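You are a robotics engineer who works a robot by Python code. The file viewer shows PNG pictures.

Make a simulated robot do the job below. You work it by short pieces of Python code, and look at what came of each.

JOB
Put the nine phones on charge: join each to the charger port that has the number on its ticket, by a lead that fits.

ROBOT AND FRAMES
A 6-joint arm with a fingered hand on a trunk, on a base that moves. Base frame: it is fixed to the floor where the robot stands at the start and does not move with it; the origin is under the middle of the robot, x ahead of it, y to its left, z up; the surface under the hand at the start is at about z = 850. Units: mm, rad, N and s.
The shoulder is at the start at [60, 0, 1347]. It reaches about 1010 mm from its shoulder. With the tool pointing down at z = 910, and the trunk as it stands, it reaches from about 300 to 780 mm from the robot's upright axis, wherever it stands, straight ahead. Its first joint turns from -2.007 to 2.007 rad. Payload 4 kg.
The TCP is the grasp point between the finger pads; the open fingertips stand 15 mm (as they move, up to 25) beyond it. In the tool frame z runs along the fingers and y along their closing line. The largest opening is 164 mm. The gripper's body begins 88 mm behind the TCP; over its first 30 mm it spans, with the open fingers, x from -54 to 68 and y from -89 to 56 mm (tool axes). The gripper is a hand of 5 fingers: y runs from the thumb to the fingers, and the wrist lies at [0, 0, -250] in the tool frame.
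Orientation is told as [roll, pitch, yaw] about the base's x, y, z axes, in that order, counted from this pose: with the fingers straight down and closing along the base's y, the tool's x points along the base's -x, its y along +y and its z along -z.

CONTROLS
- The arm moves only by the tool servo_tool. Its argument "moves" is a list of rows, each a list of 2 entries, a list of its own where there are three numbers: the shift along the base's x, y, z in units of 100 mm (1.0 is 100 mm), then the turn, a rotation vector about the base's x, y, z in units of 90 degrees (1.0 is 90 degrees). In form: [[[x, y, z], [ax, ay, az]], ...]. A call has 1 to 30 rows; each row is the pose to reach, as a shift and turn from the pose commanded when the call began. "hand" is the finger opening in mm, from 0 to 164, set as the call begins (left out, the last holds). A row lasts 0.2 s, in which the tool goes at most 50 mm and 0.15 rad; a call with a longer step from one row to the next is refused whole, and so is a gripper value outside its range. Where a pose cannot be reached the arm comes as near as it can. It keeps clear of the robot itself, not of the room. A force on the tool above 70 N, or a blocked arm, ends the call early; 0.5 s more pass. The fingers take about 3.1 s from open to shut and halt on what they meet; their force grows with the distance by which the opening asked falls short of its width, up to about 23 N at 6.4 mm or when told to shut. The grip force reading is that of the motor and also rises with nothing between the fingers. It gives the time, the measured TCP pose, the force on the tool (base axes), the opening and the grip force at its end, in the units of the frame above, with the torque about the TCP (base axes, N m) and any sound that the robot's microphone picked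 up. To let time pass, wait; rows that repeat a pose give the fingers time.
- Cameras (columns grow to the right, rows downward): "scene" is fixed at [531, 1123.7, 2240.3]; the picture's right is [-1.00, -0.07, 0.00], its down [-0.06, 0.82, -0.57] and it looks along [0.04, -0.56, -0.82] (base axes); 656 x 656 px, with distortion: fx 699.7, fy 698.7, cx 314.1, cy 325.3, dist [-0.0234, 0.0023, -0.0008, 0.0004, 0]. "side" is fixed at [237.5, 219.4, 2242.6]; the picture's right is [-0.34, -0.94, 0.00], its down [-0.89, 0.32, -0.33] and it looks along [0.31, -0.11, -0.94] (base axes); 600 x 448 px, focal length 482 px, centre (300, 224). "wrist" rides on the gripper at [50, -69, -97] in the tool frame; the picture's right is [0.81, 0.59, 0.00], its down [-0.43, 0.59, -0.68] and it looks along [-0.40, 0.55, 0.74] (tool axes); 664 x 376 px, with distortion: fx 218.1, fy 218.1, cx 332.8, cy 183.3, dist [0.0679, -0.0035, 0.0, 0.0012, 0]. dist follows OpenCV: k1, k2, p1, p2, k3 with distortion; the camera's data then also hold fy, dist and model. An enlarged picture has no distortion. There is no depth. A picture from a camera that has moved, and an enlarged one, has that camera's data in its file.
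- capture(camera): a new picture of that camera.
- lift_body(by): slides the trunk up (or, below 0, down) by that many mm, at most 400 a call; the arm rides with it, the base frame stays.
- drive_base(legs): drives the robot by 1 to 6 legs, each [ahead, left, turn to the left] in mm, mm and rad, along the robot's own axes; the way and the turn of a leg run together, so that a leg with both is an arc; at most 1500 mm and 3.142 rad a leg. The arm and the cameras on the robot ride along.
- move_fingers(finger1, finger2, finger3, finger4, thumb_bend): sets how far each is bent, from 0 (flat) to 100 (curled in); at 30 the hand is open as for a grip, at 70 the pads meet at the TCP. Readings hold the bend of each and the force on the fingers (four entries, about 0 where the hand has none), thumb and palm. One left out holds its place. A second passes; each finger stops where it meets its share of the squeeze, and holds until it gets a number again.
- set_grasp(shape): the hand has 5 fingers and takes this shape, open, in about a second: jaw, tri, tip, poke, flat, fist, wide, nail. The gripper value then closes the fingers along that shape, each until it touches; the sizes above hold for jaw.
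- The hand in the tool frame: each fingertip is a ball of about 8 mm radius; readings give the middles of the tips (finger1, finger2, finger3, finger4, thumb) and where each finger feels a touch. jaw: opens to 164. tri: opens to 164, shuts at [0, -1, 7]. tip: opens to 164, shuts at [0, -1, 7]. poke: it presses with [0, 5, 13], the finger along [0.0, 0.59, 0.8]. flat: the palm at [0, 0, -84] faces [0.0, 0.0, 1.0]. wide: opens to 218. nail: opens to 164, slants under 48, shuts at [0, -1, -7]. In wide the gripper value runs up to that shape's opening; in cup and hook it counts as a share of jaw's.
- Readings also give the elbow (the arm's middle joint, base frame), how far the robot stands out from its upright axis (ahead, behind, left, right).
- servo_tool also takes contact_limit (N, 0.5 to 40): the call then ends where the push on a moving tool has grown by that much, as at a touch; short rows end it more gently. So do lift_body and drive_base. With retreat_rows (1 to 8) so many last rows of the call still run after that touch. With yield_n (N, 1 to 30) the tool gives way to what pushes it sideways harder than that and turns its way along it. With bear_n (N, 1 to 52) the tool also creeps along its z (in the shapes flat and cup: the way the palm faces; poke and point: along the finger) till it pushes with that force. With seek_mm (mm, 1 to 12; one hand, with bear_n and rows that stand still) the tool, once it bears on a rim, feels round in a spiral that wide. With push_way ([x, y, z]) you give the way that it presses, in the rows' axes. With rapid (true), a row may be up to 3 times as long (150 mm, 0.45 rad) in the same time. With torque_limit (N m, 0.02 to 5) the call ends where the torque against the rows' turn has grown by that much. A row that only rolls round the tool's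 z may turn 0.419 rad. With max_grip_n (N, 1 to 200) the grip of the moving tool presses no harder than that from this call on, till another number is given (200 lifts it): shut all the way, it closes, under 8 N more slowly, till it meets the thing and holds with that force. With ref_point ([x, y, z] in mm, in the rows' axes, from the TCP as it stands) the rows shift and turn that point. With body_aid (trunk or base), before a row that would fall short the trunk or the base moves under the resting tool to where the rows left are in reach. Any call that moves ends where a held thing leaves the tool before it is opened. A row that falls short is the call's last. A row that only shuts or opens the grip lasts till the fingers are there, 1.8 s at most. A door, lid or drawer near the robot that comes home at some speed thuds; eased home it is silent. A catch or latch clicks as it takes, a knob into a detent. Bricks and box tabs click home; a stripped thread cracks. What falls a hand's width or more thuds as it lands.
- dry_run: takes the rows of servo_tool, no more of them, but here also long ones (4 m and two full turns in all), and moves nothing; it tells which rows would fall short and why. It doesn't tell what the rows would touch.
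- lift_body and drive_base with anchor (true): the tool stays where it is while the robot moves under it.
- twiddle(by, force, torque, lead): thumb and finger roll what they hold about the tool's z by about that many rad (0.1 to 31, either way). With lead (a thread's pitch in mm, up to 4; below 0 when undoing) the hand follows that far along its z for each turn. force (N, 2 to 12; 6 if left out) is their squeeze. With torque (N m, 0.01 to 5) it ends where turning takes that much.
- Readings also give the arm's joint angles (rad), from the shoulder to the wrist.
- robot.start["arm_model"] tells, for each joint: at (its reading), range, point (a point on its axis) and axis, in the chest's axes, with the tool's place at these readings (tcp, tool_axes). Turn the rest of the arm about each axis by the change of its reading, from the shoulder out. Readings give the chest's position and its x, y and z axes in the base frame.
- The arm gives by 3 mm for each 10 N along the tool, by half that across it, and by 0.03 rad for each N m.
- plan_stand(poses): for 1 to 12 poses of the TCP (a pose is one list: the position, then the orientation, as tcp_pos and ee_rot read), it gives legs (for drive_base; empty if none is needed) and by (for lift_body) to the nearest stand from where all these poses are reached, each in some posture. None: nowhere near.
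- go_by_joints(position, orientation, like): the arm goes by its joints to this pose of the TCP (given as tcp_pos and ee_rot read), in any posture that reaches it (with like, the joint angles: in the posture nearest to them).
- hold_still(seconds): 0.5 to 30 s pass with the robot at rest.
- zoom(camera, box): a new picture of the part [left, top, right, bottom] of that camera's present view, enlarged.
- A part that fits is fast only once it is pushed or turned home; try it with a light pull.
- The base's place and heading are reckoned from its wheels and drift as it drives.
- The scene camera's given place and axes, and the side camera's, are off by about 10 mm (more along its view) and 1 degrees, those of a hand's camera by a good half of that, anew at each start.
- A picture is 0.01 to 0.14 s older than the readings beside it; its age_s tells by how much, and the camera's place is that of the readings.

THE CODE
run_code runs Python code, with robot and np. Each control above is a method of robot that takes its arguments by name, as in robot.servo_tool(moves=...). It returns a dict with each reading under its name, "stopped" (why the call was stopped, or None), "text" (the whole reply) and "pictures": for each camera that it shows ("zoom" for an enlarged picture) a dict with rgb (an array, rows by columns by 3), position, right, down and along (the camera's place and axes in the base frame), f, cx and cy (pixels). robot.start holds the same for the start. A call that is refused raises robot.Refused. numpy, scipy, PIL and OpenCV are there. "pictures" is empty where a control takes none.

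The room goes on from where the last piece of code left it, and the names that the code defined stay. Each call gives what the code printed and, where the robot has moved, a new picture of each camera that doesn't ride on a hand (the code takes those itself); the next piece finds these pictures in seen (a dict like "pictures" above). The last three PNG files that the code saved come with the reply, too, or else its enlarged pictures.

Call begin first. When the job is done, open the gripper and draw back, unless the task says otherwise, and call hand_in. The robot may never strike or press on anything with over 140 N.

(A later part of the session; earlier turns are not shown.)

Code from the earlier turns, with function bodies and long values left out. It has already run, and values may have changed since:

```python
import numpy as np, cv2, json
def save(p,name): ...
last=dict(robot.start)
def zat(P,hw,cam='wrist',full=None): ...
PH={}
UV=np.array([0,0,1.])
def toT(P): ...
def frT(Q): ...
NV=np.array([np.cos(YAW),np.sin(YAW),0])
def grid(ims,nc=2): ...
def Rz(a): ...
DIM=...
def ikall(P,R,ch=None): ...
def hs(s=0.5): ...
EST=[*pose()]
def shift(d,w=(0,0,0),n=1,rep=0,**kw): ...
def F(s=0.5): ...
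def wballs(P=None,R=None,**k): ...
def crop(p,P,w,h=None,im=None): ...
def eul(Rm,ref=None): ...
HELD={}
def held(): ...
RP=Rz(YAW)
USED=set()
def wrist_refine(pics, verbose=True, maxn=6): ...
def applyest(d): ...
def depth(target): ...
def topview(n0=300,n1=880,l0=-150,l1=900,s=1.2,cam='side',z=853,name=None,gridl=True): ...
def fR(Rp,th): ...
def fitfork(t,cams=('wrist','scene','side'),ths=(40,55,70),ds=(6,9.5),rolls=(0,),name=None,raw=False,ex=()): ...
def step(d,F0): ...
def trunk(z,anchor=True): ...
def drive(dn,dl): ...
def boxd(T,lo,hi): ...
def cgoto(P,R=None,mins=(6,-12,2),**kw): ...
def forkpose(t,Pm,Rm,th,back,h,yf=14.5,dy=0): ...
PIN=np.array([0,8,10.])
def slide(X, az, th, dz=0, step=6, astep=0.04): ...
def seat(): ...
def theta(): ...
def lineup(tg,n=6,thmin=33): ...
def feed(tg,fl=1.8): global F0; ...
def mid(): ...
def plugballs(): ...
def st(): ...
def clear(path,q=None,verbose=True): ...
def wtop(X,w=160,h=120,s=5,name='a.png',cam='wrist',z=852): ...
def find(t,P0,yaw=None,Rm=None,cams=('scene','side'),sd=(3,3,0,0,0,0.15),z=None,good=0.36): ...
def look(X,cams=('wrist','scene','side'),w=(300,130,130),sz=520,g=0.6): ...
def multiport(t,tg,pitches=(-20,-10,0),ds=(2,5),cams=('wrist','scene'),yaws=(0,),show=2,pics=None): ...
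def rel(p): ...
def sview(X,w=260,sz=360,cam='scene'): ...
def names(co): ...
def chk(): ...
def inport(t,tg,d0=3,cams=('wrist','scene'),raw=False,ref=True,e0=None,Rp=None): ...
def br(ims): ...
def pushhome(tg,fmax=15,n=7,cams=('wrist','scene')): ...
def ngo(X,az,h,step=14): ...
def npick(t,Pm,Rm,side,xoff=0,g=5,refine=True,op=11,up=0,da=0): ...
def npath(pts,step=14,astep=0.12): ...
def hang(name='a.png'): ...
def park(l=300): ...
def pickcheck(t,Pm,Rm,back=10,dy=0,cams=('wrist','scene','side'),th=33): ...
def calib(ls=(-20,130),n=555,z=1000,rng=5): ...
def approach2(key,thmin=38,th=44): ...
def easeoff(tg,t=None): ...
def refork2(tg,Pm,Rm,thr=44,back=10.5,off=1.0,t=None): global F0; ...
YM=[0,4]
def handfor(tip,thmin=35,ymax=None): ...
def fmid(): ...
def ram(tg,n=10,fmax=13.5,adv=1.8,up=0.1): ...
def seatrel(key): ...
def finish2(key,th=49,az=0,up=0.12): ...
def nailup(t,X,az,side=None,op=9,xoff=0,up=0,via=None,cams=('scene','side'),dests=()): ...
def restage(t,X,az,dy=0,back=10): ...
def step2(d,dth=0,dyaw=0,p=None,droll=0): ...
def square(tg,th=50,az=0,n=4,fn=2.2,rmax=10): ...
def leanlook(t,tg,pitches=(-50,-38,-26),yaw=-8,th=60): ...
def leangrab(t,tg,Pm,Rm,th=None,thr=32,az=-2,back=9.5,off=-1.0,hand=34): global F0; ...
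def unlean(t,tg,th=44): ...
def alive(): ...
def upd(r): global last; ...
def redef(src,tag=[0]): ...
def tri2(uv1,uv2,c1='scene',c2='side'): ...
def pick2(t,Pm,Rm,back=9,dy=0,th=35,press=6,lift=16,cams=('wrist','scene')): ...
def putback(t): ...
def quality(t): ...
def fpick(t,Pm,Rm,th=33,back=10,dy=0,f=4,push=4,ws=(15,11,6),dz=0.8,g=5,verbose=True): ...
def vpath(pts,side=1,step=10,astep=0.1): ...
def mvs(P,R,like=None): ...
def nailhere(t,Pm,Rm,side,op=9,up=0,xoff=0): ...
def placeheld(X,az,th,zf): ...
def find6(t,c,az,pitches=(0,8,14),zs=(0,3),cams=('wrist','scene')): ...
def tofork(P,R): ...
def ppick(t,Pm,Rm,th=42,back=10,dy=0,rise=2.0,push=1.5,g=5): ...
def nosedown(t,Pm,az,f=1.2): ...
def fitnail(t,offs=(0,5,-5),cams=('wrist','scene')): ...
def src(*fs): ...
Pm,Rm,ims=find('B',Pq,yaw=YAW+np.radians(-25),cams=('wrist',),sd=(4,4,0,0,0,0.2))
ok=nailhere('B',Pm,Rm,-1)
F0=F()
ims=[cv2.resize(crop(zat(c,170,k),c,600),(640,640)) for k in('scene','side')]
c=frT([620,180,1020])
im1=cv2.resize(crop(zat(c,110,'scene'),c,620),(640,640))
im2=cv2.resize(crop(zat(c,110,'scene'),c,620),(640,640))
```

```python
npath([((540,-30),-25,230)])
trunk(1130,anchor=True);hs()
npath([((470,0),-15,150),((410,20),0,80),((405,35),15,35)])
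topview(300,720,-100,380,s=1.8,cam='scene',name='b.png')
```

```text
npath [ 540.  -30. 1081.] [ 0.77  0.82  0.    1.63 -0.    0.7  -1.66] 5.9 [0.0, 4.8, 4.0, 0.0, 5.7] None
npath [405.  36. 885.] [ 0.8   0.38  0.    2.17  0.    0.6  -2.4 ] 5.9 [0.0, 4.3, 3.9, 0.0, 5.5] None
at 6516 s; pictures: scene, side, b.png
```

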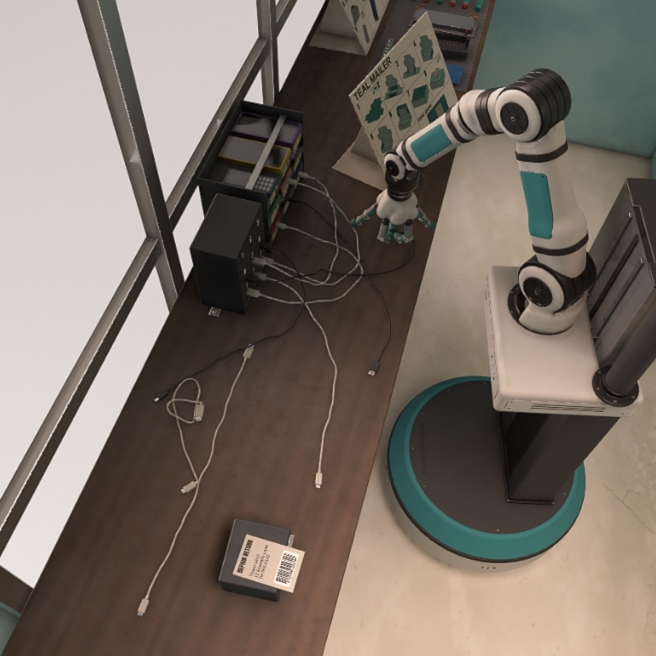

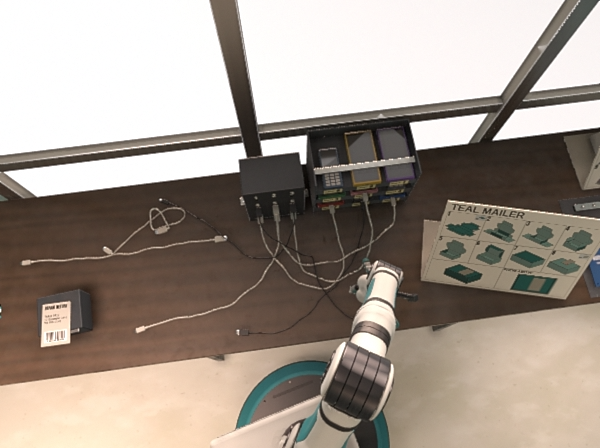

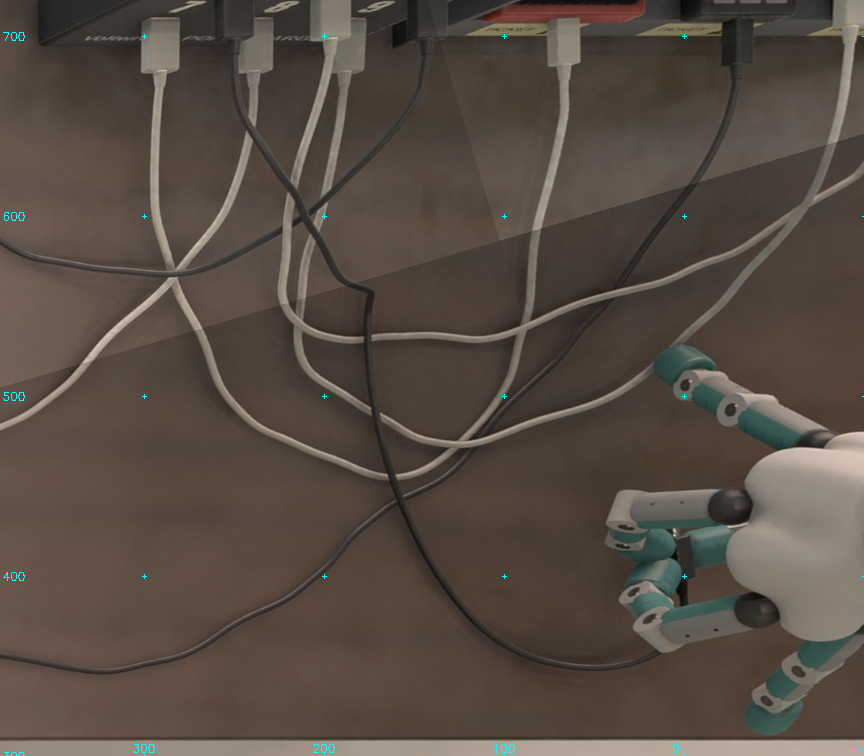

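```python
npath([((425,45),28,14),((442,45),22,14)],step=8)
Pm,Rm=restage('B',(445,42),8)
print(toT(Pm),eul(Rm));topview(300,720,-100,380,s=1.8,cam='scene',name='c.png')
```

```text
npath [442.  45. 864.] [ 0.74  0.47  0.    2.08 -0.    0.58 -2.46] 5.9 [0.0, 4.1, 4.0, 0.1, 5.5] None
[ 1.    0.16  0.    2.4  -1.97 -0.48 -1.95]
find B [442.71  39.44 854.75] [  0.    0.  -18.3] 0.37 9
[442.71  39.44 854.75] [  0.     0.   -18.32]
at 6537 s; pictures: scene, side, b.png, c.png
```

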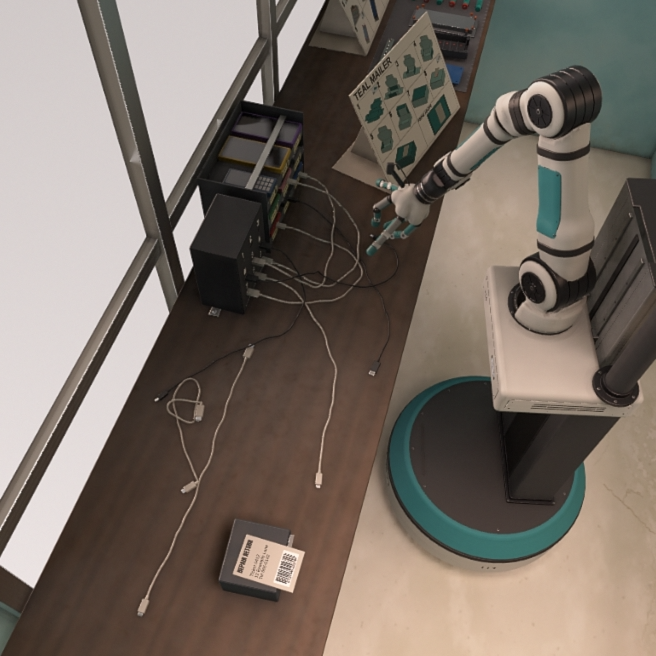

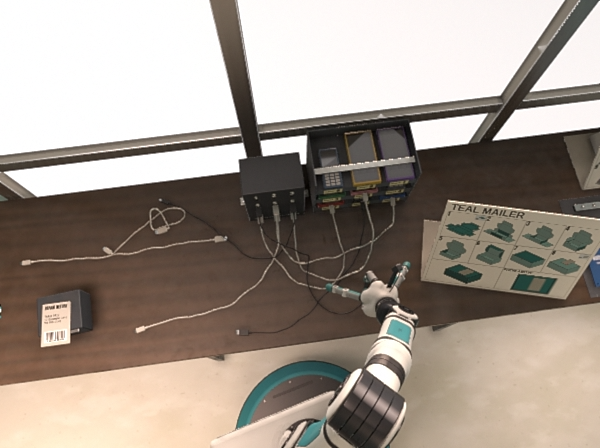

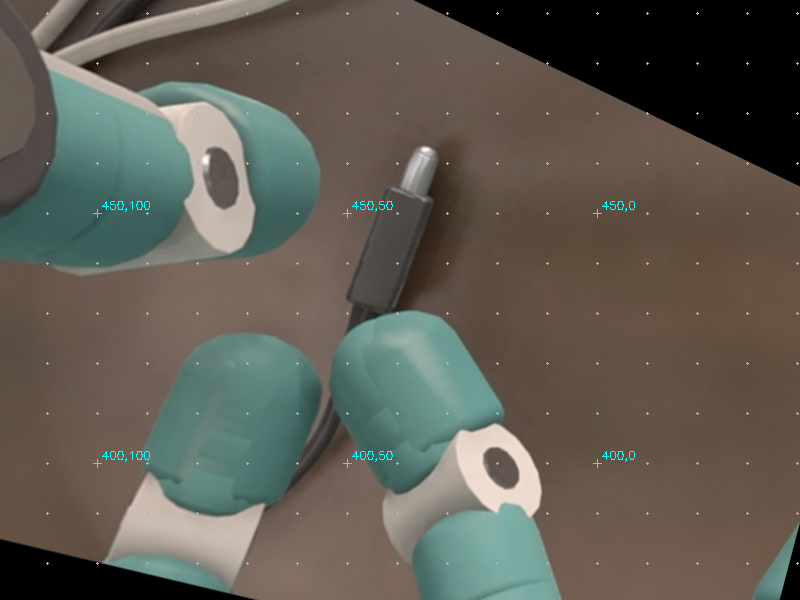

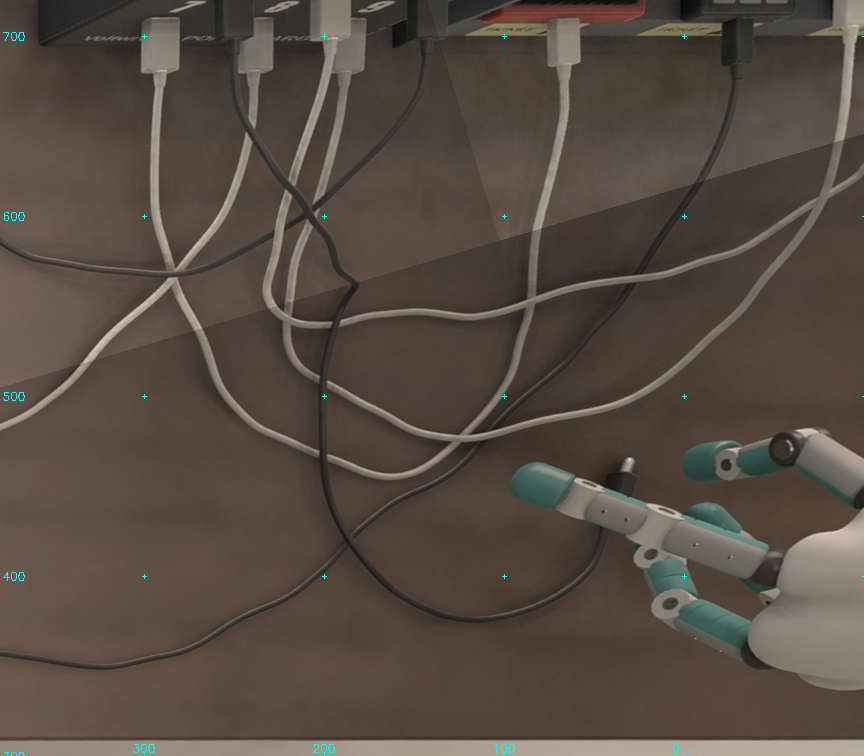

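```python
Pb,Rb=Pm.copy(),Rm.copy()
cgoto(frT([480,-20,1000]),fR(RP@Rz(0.1),48),step=20,astep=0.08);hs()
drive(0,170)
calib(ls=(130,-20),z=1050)
P,R=forkpose('B',Pb,Rb,35,9,8);print([q.round(2) for q in ikall(P,R)])
for az in(0,8,14):
    R=fR(RP@Rz(np.radians(az)),45);P=PH[4]-22*NV-R@PIN;qs=ikall(P,R);print(az,[q.round(2) for q in qs],clear([(P,R)],qs[0]) if qs else None)
save(grid(br(look(Pb,cams=('scene','side'),w=(200,200),sz=400))),'a.png')
```

```text
None [79.0, 413.7, 0.032] [ 482.65  143.54 1000.14] []
[('p', 3), ('c', 3), ('c', 2), ('c', 1)]
[('p', 8), ('p', 4), ('p', 6), ('c', 3), ('c', 2), ('c', 1)]
10 odo [ 2.05  0.78 -0.64] -0.4 mrad rms 0.45
[array([ 1.18,  0.51,  0.  ,  2.17, -1.42, -0.35, -2.27]), array([1.18, 0.51, 0.  , 2.17, 1.72, 0.35, 0.87])]
clear sign/table/faces [ 25. 105.  -4.] q [ 1.08  0.91  0.    1.16 -2.21 -0.73 -1.47]
0 [array([ 1.08,  0.91,  0.  ,  1.16, -2.21, -0.73, -1.47]), array([1.08, 0.91, 0.  , 1.16, 0.93, 0.73, 1.67])] [np.float64(24.57444759782785), np.float64(105.4750091285731), np.float64(-4.494901704482686)]
clear sign/table/faces [ 17. 105.  -4.] q [ 1.11  0.98  0.    1.04 -2.24 -0.87 -1.53]
8 [array([ 1.11,  0.98,  0.  ,  1.04, -2.24, -0.87, -1.53]), array([1.11, 0.98, 0.  , 1.04, 0.9 , 0.87, 1.61])] [np.float64(16.929212770077356), np.float64(105.4750091285731), np.float64(-3.630896390715293)]
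clear sign/table/faces [ 14. 105.  -3.] q [ 1.12  1.04  0.    0.92 -2.27 -0.99 -1.57]
14 [array([ 1.12,  1.04,  0.  ,  0.92, -2.27, -0.99, -1.57]), array([1.12, 1.04, 0.  , 0.92, 0.87, 0.99, 1.57])] [np.float64(14.16015493897877), np.float64(105.4750091285731), np.float64(-3.3089015942215383)]
at 6547 s; pictures: scene, side, a.png
```

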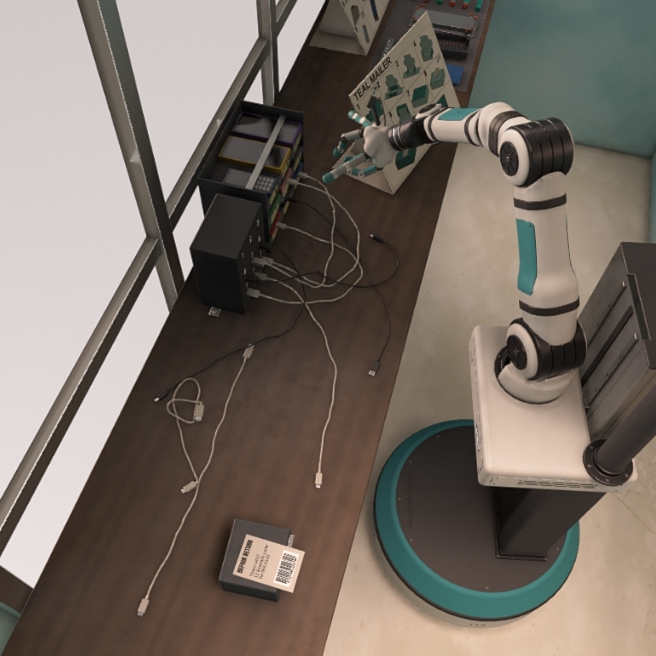

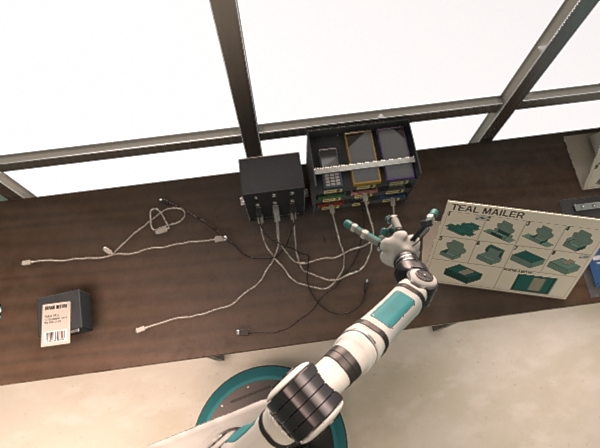

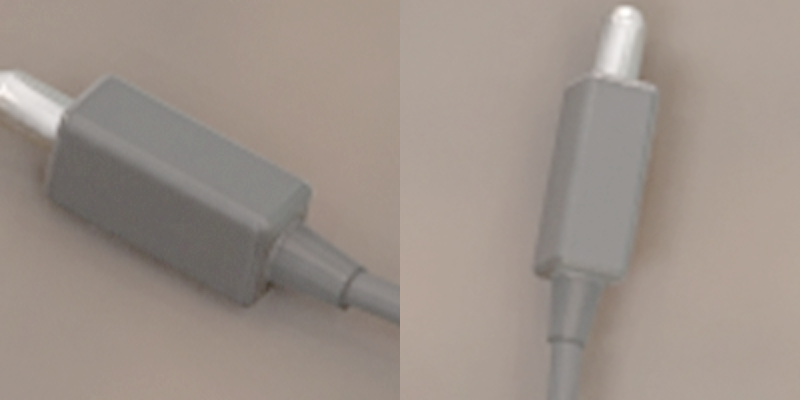

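```python
Pm,Rm,ims=find('B',Pb,Rm=Rb,cams=('scene','side'),sd=(3,3,0,0,0,0.1))
P,R=forkpose('B',Pm,Rm,35,9,85);cgoto(P+[0,0,60],R,step=20,astep=0.08);cgoto(P-[0,0,40],R,step=15);hs()
Pm,Rm,ims=find('B',Pm,Rm=Rm,cams=('wrist',),sd=(3,3,0,0,0,0.06))
Pm,Rm=pick2('B',Pm,Rm,cams=('wrist','scene'),press=7)
print(theta(),eul(held()[1]))
```

```text
find B [445.19  39.43 854.75] [  0.    0.  -20.3] 0.34 9
find B [445.46  40.54 854.75] [  0.    0.  -23.4] 0.31 9
find B [446.28  41.09 854.75] [  0.    0.  -22.1] 0.31 9
b [69.0, 70.0, 68.0] f [1.9, 1.7, 0.6] tips [[-12.9, -9.3, 4.2], [-11.8, 7.4, 7.4], [-1.4, 0.1, 15.4]] touch [[-11.0, -3.5, 3.5], [-11.3, 2.2, 3.4], [0.0, 1.6, 8.5]] F [ 0.2 -0.4  0.3]
    [23.0, 69.0, 70.0, 24.0, 68.0] [[9.0, 8.5, 6.5], [-7.7, 5.8, 4.4]] [-0.4, -7.3, 3.8] [1.9, 1.7] 4.6 7.9
stalled True
    [0.0, 67.0, 67.0, 0.0, 69.0] [[7.7, 9.9, 8.2], [-7.4, 9.6, 7.9]] [-0.5, -11.0, 7.0] [1.4, 1.7] 0.0 5.0
[0.39, 0.25]
held [-0.4 -4.8 20.4] rear [ 0.8  4.9 13.4] theta 35.9 rel rpy [17.8  0.   5.7] world [ 17.7   1.1 -16.7] 0.43
   fingers behind face 7.0, above axis 1.0, side -1.7 [1.4, 1.7]
35.94085884265126 [ 17.74   1.06 -16.71]
at 6582 s; pictures: scene, side, a.png
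```

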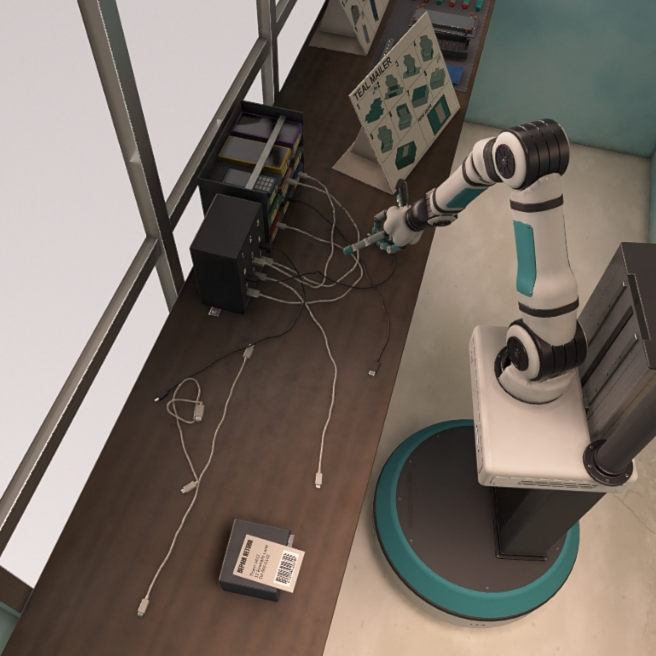

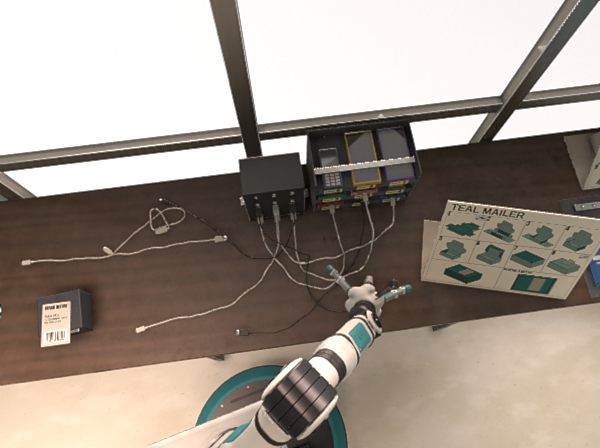

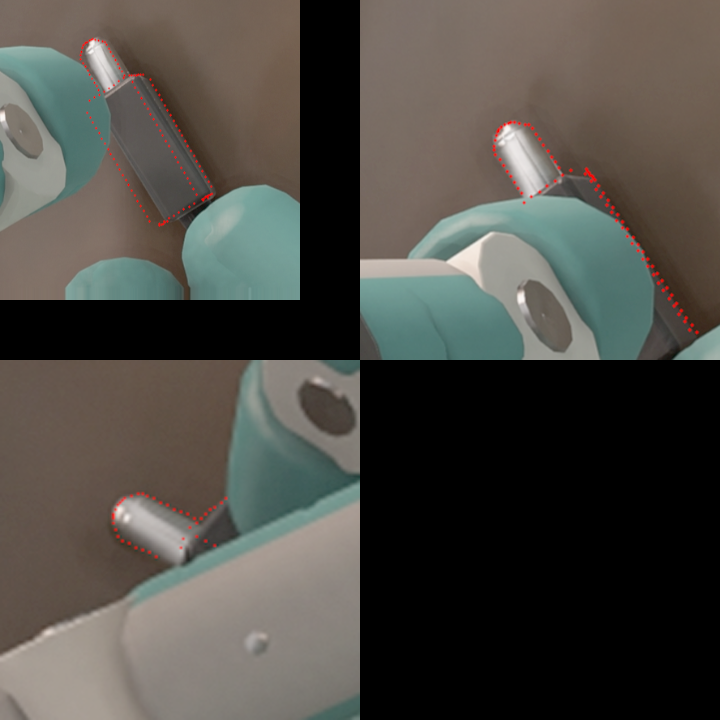

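```python
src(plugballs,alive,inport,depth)
YM[:]=[0,8]
for th in(40,44,48):
  for az in(0,6):
    R=fR(RP@Rz(np.radians(az)),th);P=PH[4]+NV*(DIM['B']['l']-DIM['B']['l']-DIM['B']['L']/2)-R@HELD['P']
    B=wballs(P,R);S_,sr=plugballs();C=np.array([c for c,r in B]);rr=np.array([r for c,r in B]);Tt=np.array([toT(c) for c in C])
    a=boxd(Tt,(693.5,-132,850),(870,357,1063))-rr;b=(np.linalg.norm(C[:,None]-S_[None],axis=2)-rr[:,None]-sr[None]).min(1)
    print(th,az,'box',a.min().round(1),a.argmin(),'plugs',b.min().round(1),b.argmin())
slide((470,30),-5,42,dz=35,step=5);st()
slide((520,0),2,44,dz=60,step=6);st()
ims=fitfork('B',cams=('wrist','scene'),ths=(28,38),ds=(7,),rolls=(20,));seat();save(grid(br(ims)),'a.png')
```

```text
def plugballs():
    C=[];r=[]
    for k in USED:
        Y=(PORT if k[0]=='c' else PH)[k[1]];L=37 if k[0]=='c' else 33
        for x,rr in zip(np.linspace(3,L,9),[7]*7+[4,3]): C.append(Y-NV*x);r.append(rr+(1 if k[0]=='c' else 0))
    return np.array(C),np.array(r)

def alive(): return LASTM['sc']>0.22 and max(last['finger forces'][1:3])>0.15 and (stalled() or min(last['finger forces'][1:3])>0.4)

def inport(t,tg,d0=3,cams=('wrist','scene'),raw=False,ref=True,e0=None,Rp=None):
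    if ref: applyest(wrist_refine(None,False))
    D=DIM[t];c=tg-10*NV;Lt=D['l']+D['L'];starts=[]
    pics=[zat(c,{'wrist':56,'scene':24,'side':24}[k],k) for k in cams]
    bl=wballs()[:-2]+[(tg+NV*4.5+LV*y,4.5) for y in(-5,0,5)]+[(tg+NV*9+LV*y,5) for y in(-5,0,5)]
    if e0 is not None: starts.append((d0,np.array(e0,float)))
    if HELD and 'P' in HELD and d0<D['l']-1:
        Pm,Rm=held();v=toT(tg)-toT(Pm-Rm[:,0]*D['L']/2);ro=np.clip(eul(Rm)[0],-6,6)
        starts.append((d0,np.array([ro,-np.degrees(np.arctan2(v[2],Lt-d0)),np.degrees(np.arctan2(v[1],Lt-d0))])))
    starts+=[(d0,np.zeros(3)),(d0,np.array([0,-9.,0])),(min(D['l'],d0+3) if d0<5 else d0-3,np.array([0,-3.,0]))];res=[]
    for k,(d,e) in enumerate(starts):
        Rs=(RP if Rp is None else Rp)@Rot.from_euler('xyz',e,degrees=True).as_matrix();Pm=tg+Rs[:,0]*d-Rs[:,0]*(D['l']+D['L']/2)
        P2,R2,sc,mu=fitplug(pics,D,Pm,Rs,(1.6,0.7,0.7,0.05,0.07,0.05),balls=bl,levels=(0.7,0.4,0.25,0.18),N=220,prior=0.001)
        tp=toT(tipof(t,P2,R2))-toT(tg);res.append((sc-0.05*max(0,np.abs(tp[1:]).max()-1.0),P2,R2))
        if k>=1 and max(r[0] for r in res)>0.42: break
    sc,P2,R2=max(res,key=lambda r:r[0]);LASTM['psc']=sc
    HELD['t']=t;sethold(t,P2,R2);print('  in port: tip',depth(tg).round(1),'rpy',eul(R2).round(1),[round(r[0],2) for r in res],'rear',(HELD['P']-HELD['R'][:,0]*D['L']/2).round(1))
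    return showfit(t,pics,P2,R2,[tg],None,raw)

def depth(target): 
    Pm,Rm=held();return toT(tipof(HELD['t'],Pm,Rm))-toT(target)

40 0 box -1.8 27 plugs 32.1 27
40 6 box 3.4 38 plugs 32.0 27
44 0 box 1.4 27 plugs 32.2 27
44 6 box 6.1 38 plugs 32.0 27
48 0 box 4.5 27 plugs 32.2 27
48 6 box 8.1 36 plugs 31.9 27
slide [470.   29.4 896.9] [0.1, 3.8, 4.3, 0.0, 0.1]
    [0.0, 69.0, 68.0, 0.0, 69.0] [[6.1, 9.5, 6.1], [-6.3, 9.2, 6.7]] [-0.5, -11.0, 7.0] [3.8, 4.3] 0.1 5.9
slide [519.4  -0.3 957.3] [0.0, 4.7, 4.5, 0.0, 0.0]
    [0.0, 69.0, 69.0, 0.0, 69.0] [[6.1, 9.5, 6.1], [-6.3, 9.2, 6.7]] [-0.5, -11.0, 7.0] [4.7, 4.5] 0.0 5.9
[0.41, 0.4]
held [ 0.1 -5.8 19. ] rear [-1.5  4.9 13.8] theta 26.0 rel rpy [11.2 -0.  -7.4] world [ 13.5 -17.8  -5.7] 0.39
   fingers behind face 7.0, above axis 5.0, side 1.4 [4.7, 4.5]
at 6589 s; pictures: scene, side, a.png
```

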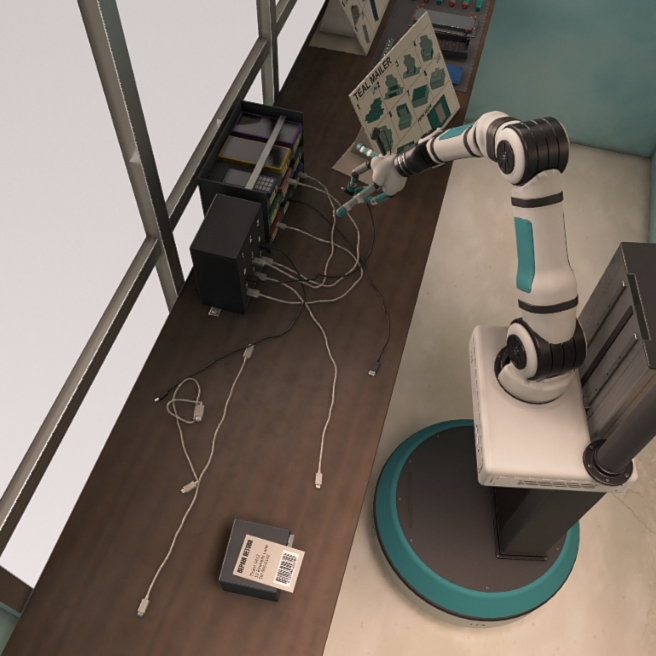

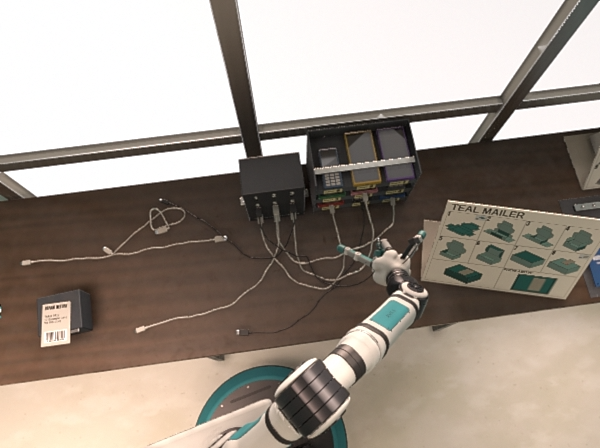

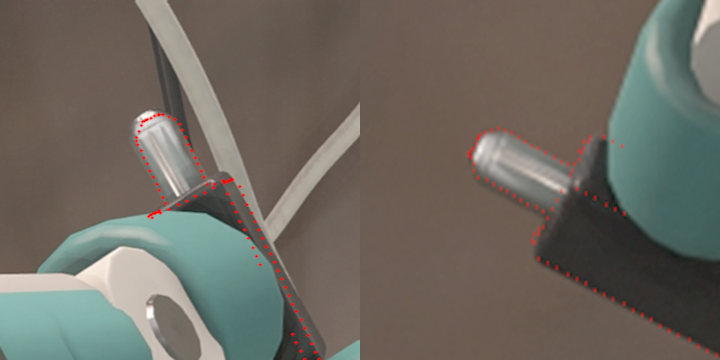

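```python
tg=PH[4]
slide((590,-60),4,44,dz=14,step=8);st()
slide((622,-78),5,44,dz=-8,step=6);st()
applyest(wrist_refine(None,True))
ims=fitfork('B',cams=('wrist','scene','side'),ths=(28,38),ds=(7,),rolls=(20,));seat();print(depth(tg));save(grid(br(ims),3),'a.png')
```

```text
slide [590.1 -60.  971.4] [0.0, 4.6, 4.2, 0.1, 0.0]
    [0.0, 68.0, 68.0, 0.0, 69.0] [[6.6, 9.5, 6.5], [-6.3, 8.7, 6.0]] [-0.5, -11.0, 7.0] [4.6, 4.2] 0.0 5.1
slide [621.9 -78.7 963.6] [0.0, 5.1, 3.9, 0.1, 0.1]
    [0.0, 69.0, 69.0, 0.0, 69.0] [[5.7, 9.3, 7.6], [-6.1, 9.2, 6.6]] [-0.5, -11.0, 7.0] [5.1, 3.9] 0.2 5.5
ports [('p', 4), ('p', 8), ('p', 3)] corr [-1.53 -1.19  0.42] [-0.6 -0.  -0.6] res [ 0.  0. -0.  0.  0. -0.]
[0.41, 0.39]
held [ 0.8 -5.5 21.4] rear [-0.6  5.4 16.6] theta 24.0 rel rpy [ 5.1 -0.  -7. ] world [  7.7 -19.8  -2.6] 0.4
   fingers behind face 7.3, above axis 7.2, side 0.7 [5.1, 3.9]
[-35.89  -0.03   5.55]
at 6596 s; pictures: scene, side, a.png
```

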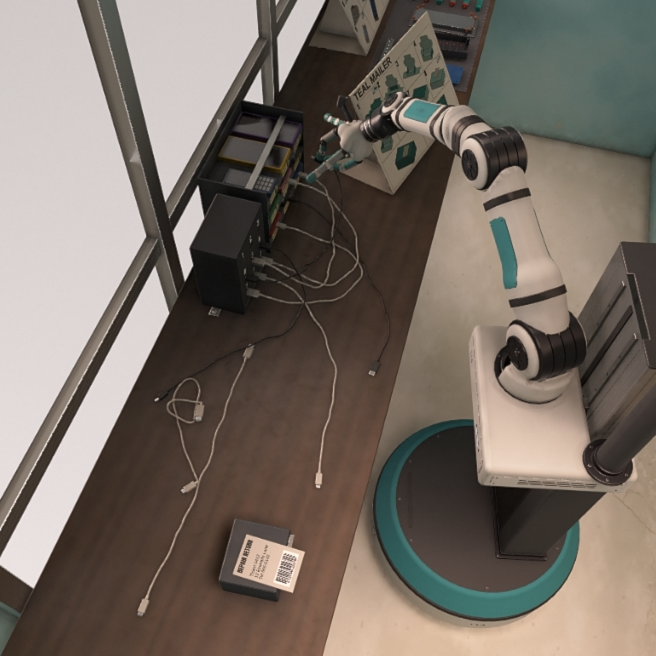

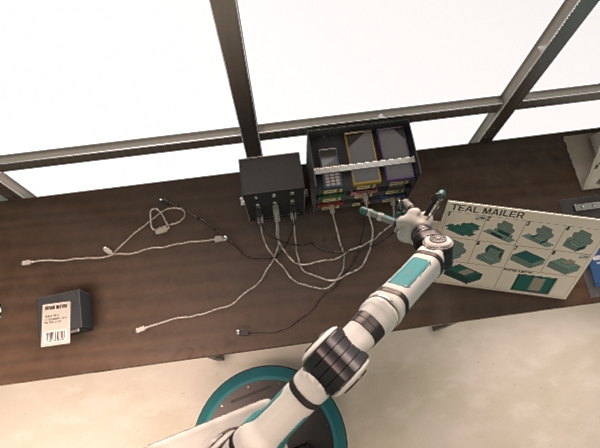

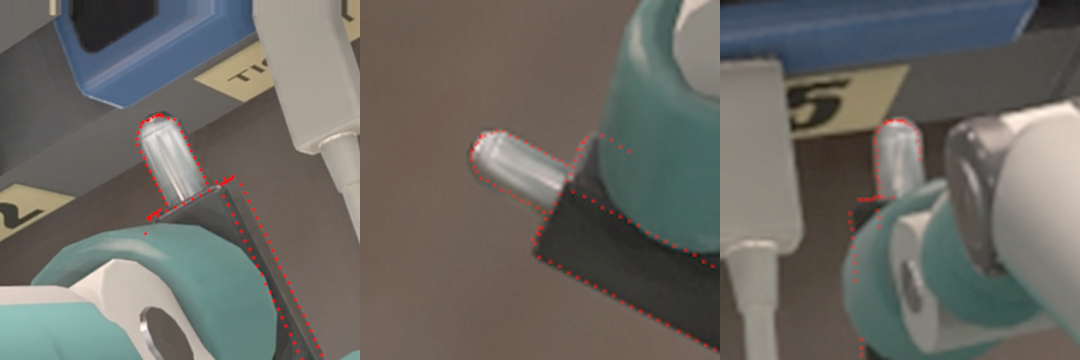

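```python
YM[:]=[4,8]
P,R,_=handfor(tg-9*NV,36);cgoto(P,R,step=6,astep=0.04,g=0.1,mins=(6,-12,-2));hs(0.5)
ok,ims=lineup(tg,thmin=36);st()
if ok:
    ok,i2=feed(tg);ims+=i2;print('entered',ok);st()
save(grid(br(ims)),'a.png')
```

```text
tip [-9.39  1.34 -0.26] rpy [  8.1 -12.2   2.8] sc 0.39 held [ 0.2 -5.  21.9]
tip [-4.77 -0.14  0.06] rpy [ 19.7 -13.3   1. ] sc 0.37 held [ 0.6 -5.2 22. ]
    [0.0, 69.0, 69.0, 0.0, 69.0] [[6.2, 9.5, 6.3], [-7.2, 8.2, 6.1]] [-0.5, -11.0, 7.0] [4.5, 4.4] 0.1 6.3
[4.8 0.  0. ] F [-0.6  0.5  0.2] [0.0, 4.3, 3.8, 0.0, 0.1] [] 
[1.3 0.  0. ] F [-2.1  0.5 -0.3] [0.0, 4.2, 4.0, 0.0, 0.1] [] 
  in port: tip [ 0.7 -0.2 -0.8] rpy [ 20.3 -11.2  -0.5] [0.39, 0.37, np.float64(0.27), np.float64(0.34), np.float64(0.28)] rear [-1.2  6.2 17. ]
entered False
    [0.0, 68.0, 68.0, 0.0, 69.0] [[5.9, 10.0, 6.6], [-6.6, 9.0, 7.2]] [-0.5, -11.0, 7.0] [4.2, 4.0] 0.1 6.0
at 6603 s; pictures: scene, side, a.png
```

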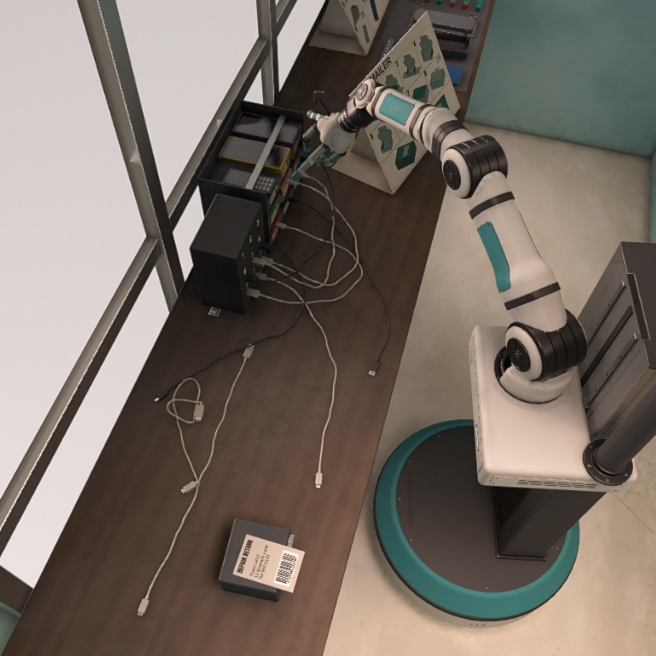

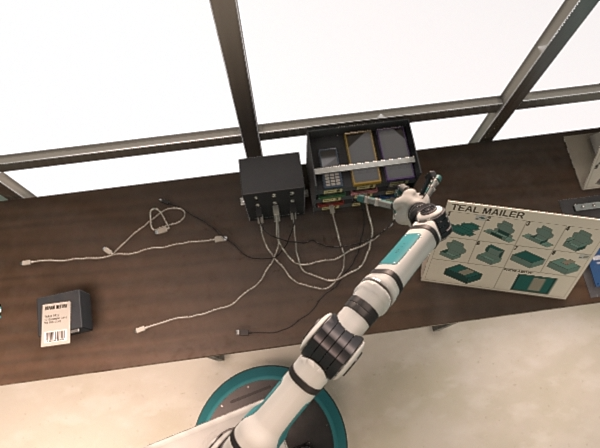

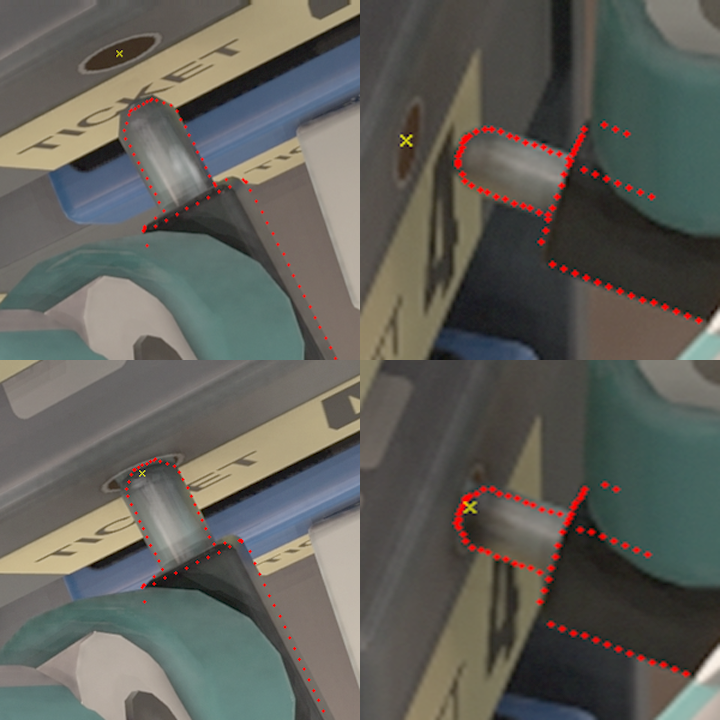

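```python
for d in([0.2,0.2,0.9],[0.8,0,0.6],[1.0,0,0.6]):
    Fm,h,r=step(d,F0)
    if h or Fm[0]<-6: break
ims=inport('B',tg,2,e0=eul(held()[1]));st();seat();save(grid(br(ims)),'a.png')
```

```text
[0.2 0.2 0.9] F [-3.  -0.  -0.3] [0.0, 4.4, 4.1, 0.0, 0.0] [] 
[0.8 0.  0.6] F [-4.4 -0.1 -0.7] [0.0, 4.8, 3.6, 0.0, 0.0] [] 
[1.  0.  0.6] F [-4.2  0.2 -0.5] [0.0, 5.4, 3.5, 0.1, 0.0] [] 
  in port: tip [ 2.2 -0.2 -0. ] rpy [ 18.9 -10.2  -1. ] [0.34, np.float64(0.3), np.float64(0.27), np.float64(0.29), np.float64(0.29)] rear [-1.2  6.9 17.4]
    [0.0, 68.0, 69.0, 0.0, 69.0] [[7.4, 8.5, 6.7], [-6.7, 8.8, 5.6]] [-0.5, -11.0, 7.0] [5.4, 3.5] 0.0 6.1
   fingers behind face 6.2, above axis 9.7, side -0.7 [5.4, 3.5]
at 6606 s; pictures: scene, side, a.png
```

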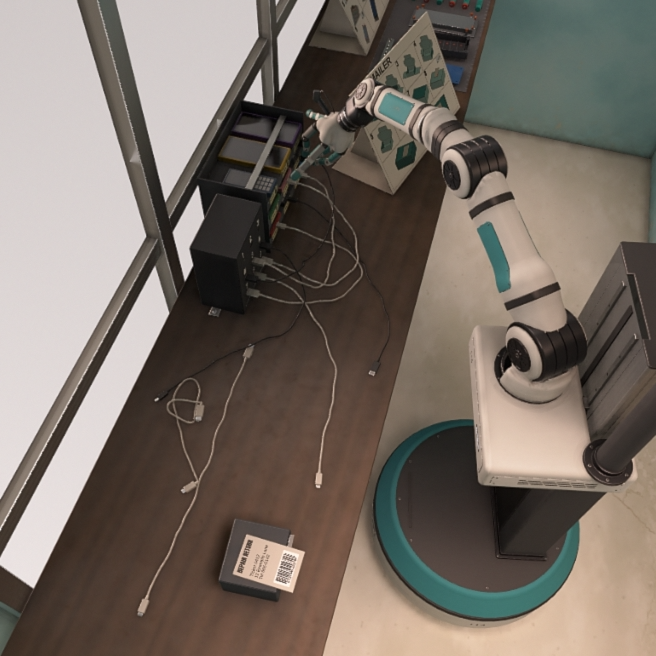

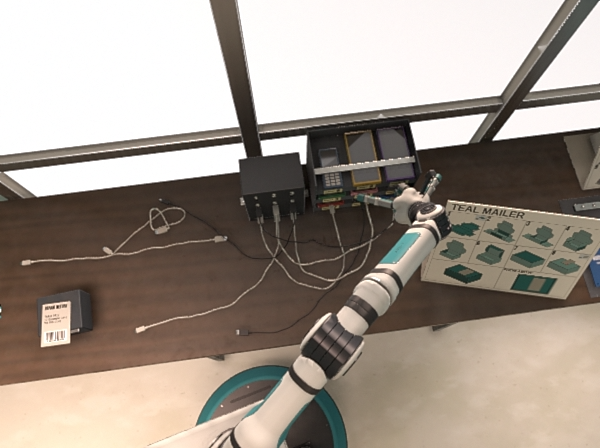

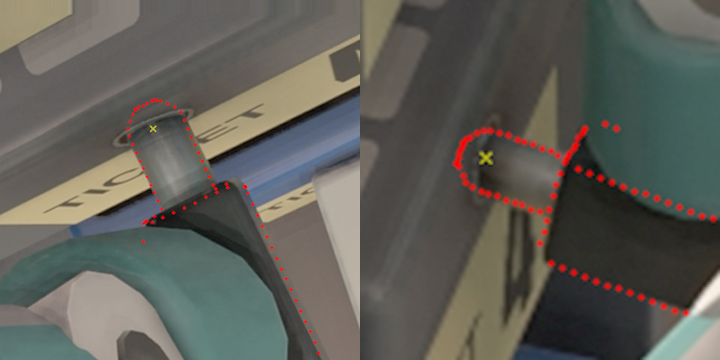

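```python
for d in([0.8,0,1.1],[0.8,0,1.1],[0.9,0,1.0]):
    Fm,h,r=step(d,F0)
    if h or Fm[0]<-9 or Fm[0]>-1: break
ims=inport('B',tg,4,e0=eul(held()[1]));st();seat();save(grid(br(ims)),'a.png')
```

```text
[0.8 0.  1.1] F [-5.2 -0.5 -0.5] [0.0, 5.9, 3.8, 0.0, 0.0] [] 
[0.8 0.  1.1] F [-5.9 -0.3 -1. ] [0.0, 6.3, 4.1, 0.1, 0.0] [] 
[0.9 0.  1. ] F [-6.3 -0.2 -0.2] [0.0, 6.7, 4.0, 0.0, 0.1] [] 
  in port: tip [ 2.8  0.  -0.8] rpy [17.7 -2.5 -0.1] [0.32, 0.38, np.float64(0.3), np.float64(0.29), np.float64(0.28)] rear [-1.2  7.1 16.4]
    [0.0, 68.0, 69.0, 0.0, 69.0] [[7.7, 9.1, 7.3], [-6.6, 8.4, 6.8]] [-0.5, -11.0, 7.0] [6.7, 4.0] 0.0 5.4
   fingers behind face 6.3, above axis 7.4, side 0.2 [6.7, 4.0]
at 6610 s; pictures: scene, side, a.png
```

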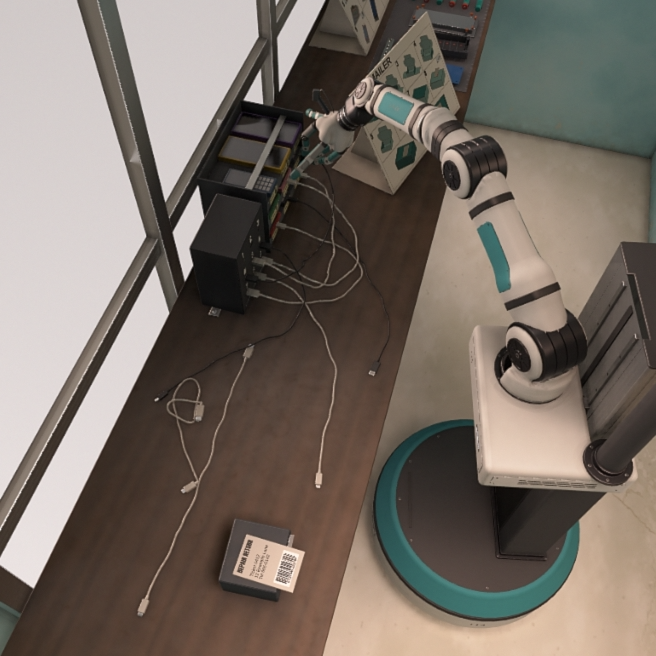

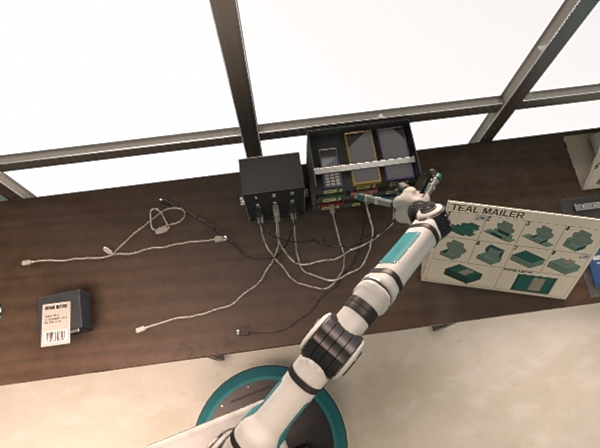

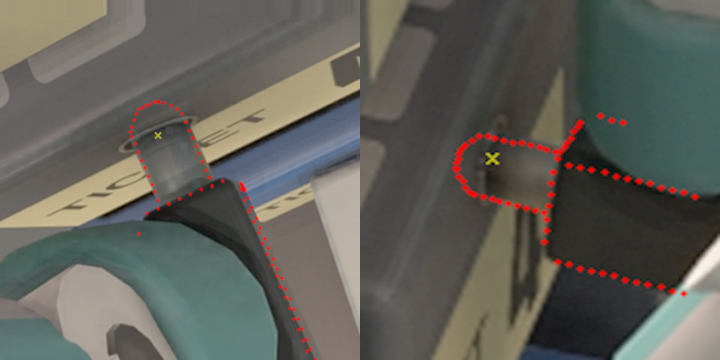

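```python
pk=0
for k in range(9):
    Fm,h,r=step([1.3,0,0.45],F0);pk=max(pk,-Fm[0])
    if h or Fm[0]<-15 or -Fm[0]<pk-4: break
ims=inport('B',tg,7,e0=eul(held()[1]));st();seat();save(grid(br(ims)),'a.png')
```

```text
[1.3 0.  0.4] F [-7.3 -0.6 -0.6] [0.1, 8.3, 4.5, 0.0, 0.0] [] 
[1.3 0.  0.4] F [-10.1  -0.8   0.4] [0.0, 11.4, 5.1, 0.0, 0.1] [] 
[1.3 0.  0.4] F [-10.5  -1.1   0.4] [0.1, 11.6, 5.2, 0.0, 0.1] [] 
[1.3 0.  0.4] F [-12.4  -2.    0.4] [0.1, 13.3, 5.6, 0.1, 0.0] [] 
   [sound] 6615.7 heard: snap
[1.3 0.  0.4] F [-9.1 -1.8  0.8] [0.0, 12.5, 5.5, 0.0, 0.0] ['heard: snap'] 
  in port: tip [10.   1.  -0.2] rpy [20.7  1.7  2.3] [np.float64(0.4), 0.38, np.float64(0.26), np.float64(0.17), np.float64(0.25)] rear [-0.8  6.  16.3]
    [0.0, 69.0, 69.0, 0.0, 69.0] [[6.5, 7.7, 6.0], [-7.0, 8.1, 6.1]] [-0.5, -11.0, 7.0] [12.5, 5.5] 0.1 5.9
   fingers behind face 7.7, above axis 6.9, side -1.6 [12.5, 5.5]
at 6616 s; pictures: scene, side, a.png
```

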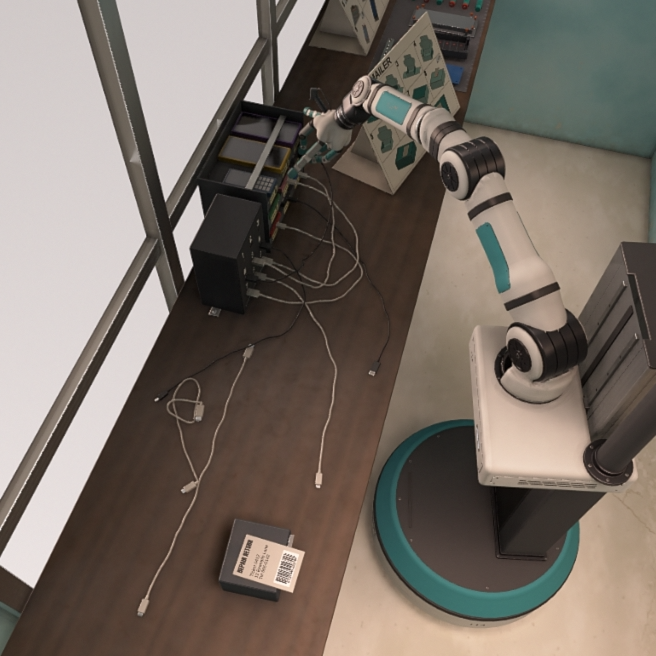

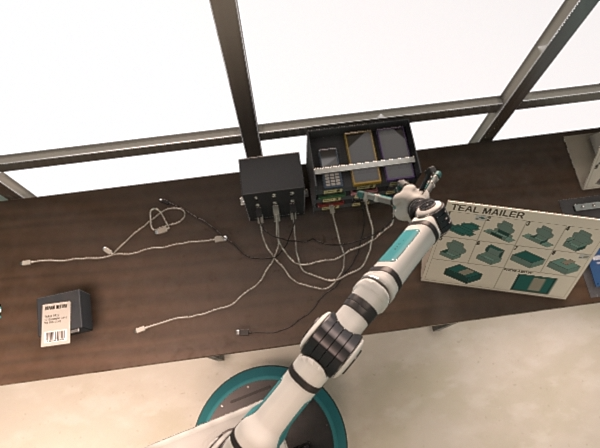

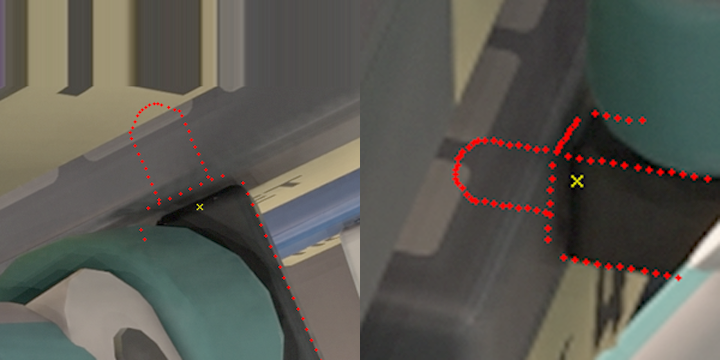

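```python
for k in range(4):
    Fm,h,r=step([-1.3,0,0],F0)
    if Fm[0]>-1.5: break
r=shift(-NV*1.0,rep=2,hand=12,g=0);st();print(toT(F(0.5)-F0),last['finger forces'])
if max(last['finger forces'][1:3])<0.8:
    r=shift(-NV*9-UV*1.0,n=3,rep=1,g=0);st()
    r=shift(-NV*3,rep=2,hand=24);r=shift(-NV*10+UV*24,n=3,rep=1);hs()
    USED.add(('p',4));print(USED)
    ims=inport('B',tg,DIM['B']['l']);HELD.clear()
    cgoto(EST[0]+frT([-40,15,35]),step=20,mins=(6,-12,-3));hs()
    save(grid(br(ims)),'a.png')
else: save(grid(br(look(tg,cams=('wrist','scene'),w=(370,200),sz=360))),'a.png')
```

```text
[-1.3  0.   0. ] F [-5.3 -1.6  1.3] [0.0, 12.1, 4.8, 0.0, 0.1] [] 
[-1.3  0.   0. ] F [-2.9 -0.7  0.4] [0.0, 10.1, 5.1, 0.1, 0.1] [] 
[-1.3  0.   0. ] F [-0.5 -1.   0.4] [0.1, 7.8, 5.8, 0.1, 0.1] [] 
    [0.0, 68.0, 68.0, 0.0, 67.0] [[6.8, 11.4, 5.6], [-7.4, 12.3, 6.0]] [-0.4, -13.9, 6.7] [3.1, 2.2] 0.1 12.8
[0.54 0.15 1.46] [0.0, 2.3, 2.3, 0.0, 0.0, 0.1]
at 6622 s; pictures: scene, side, a.png
```

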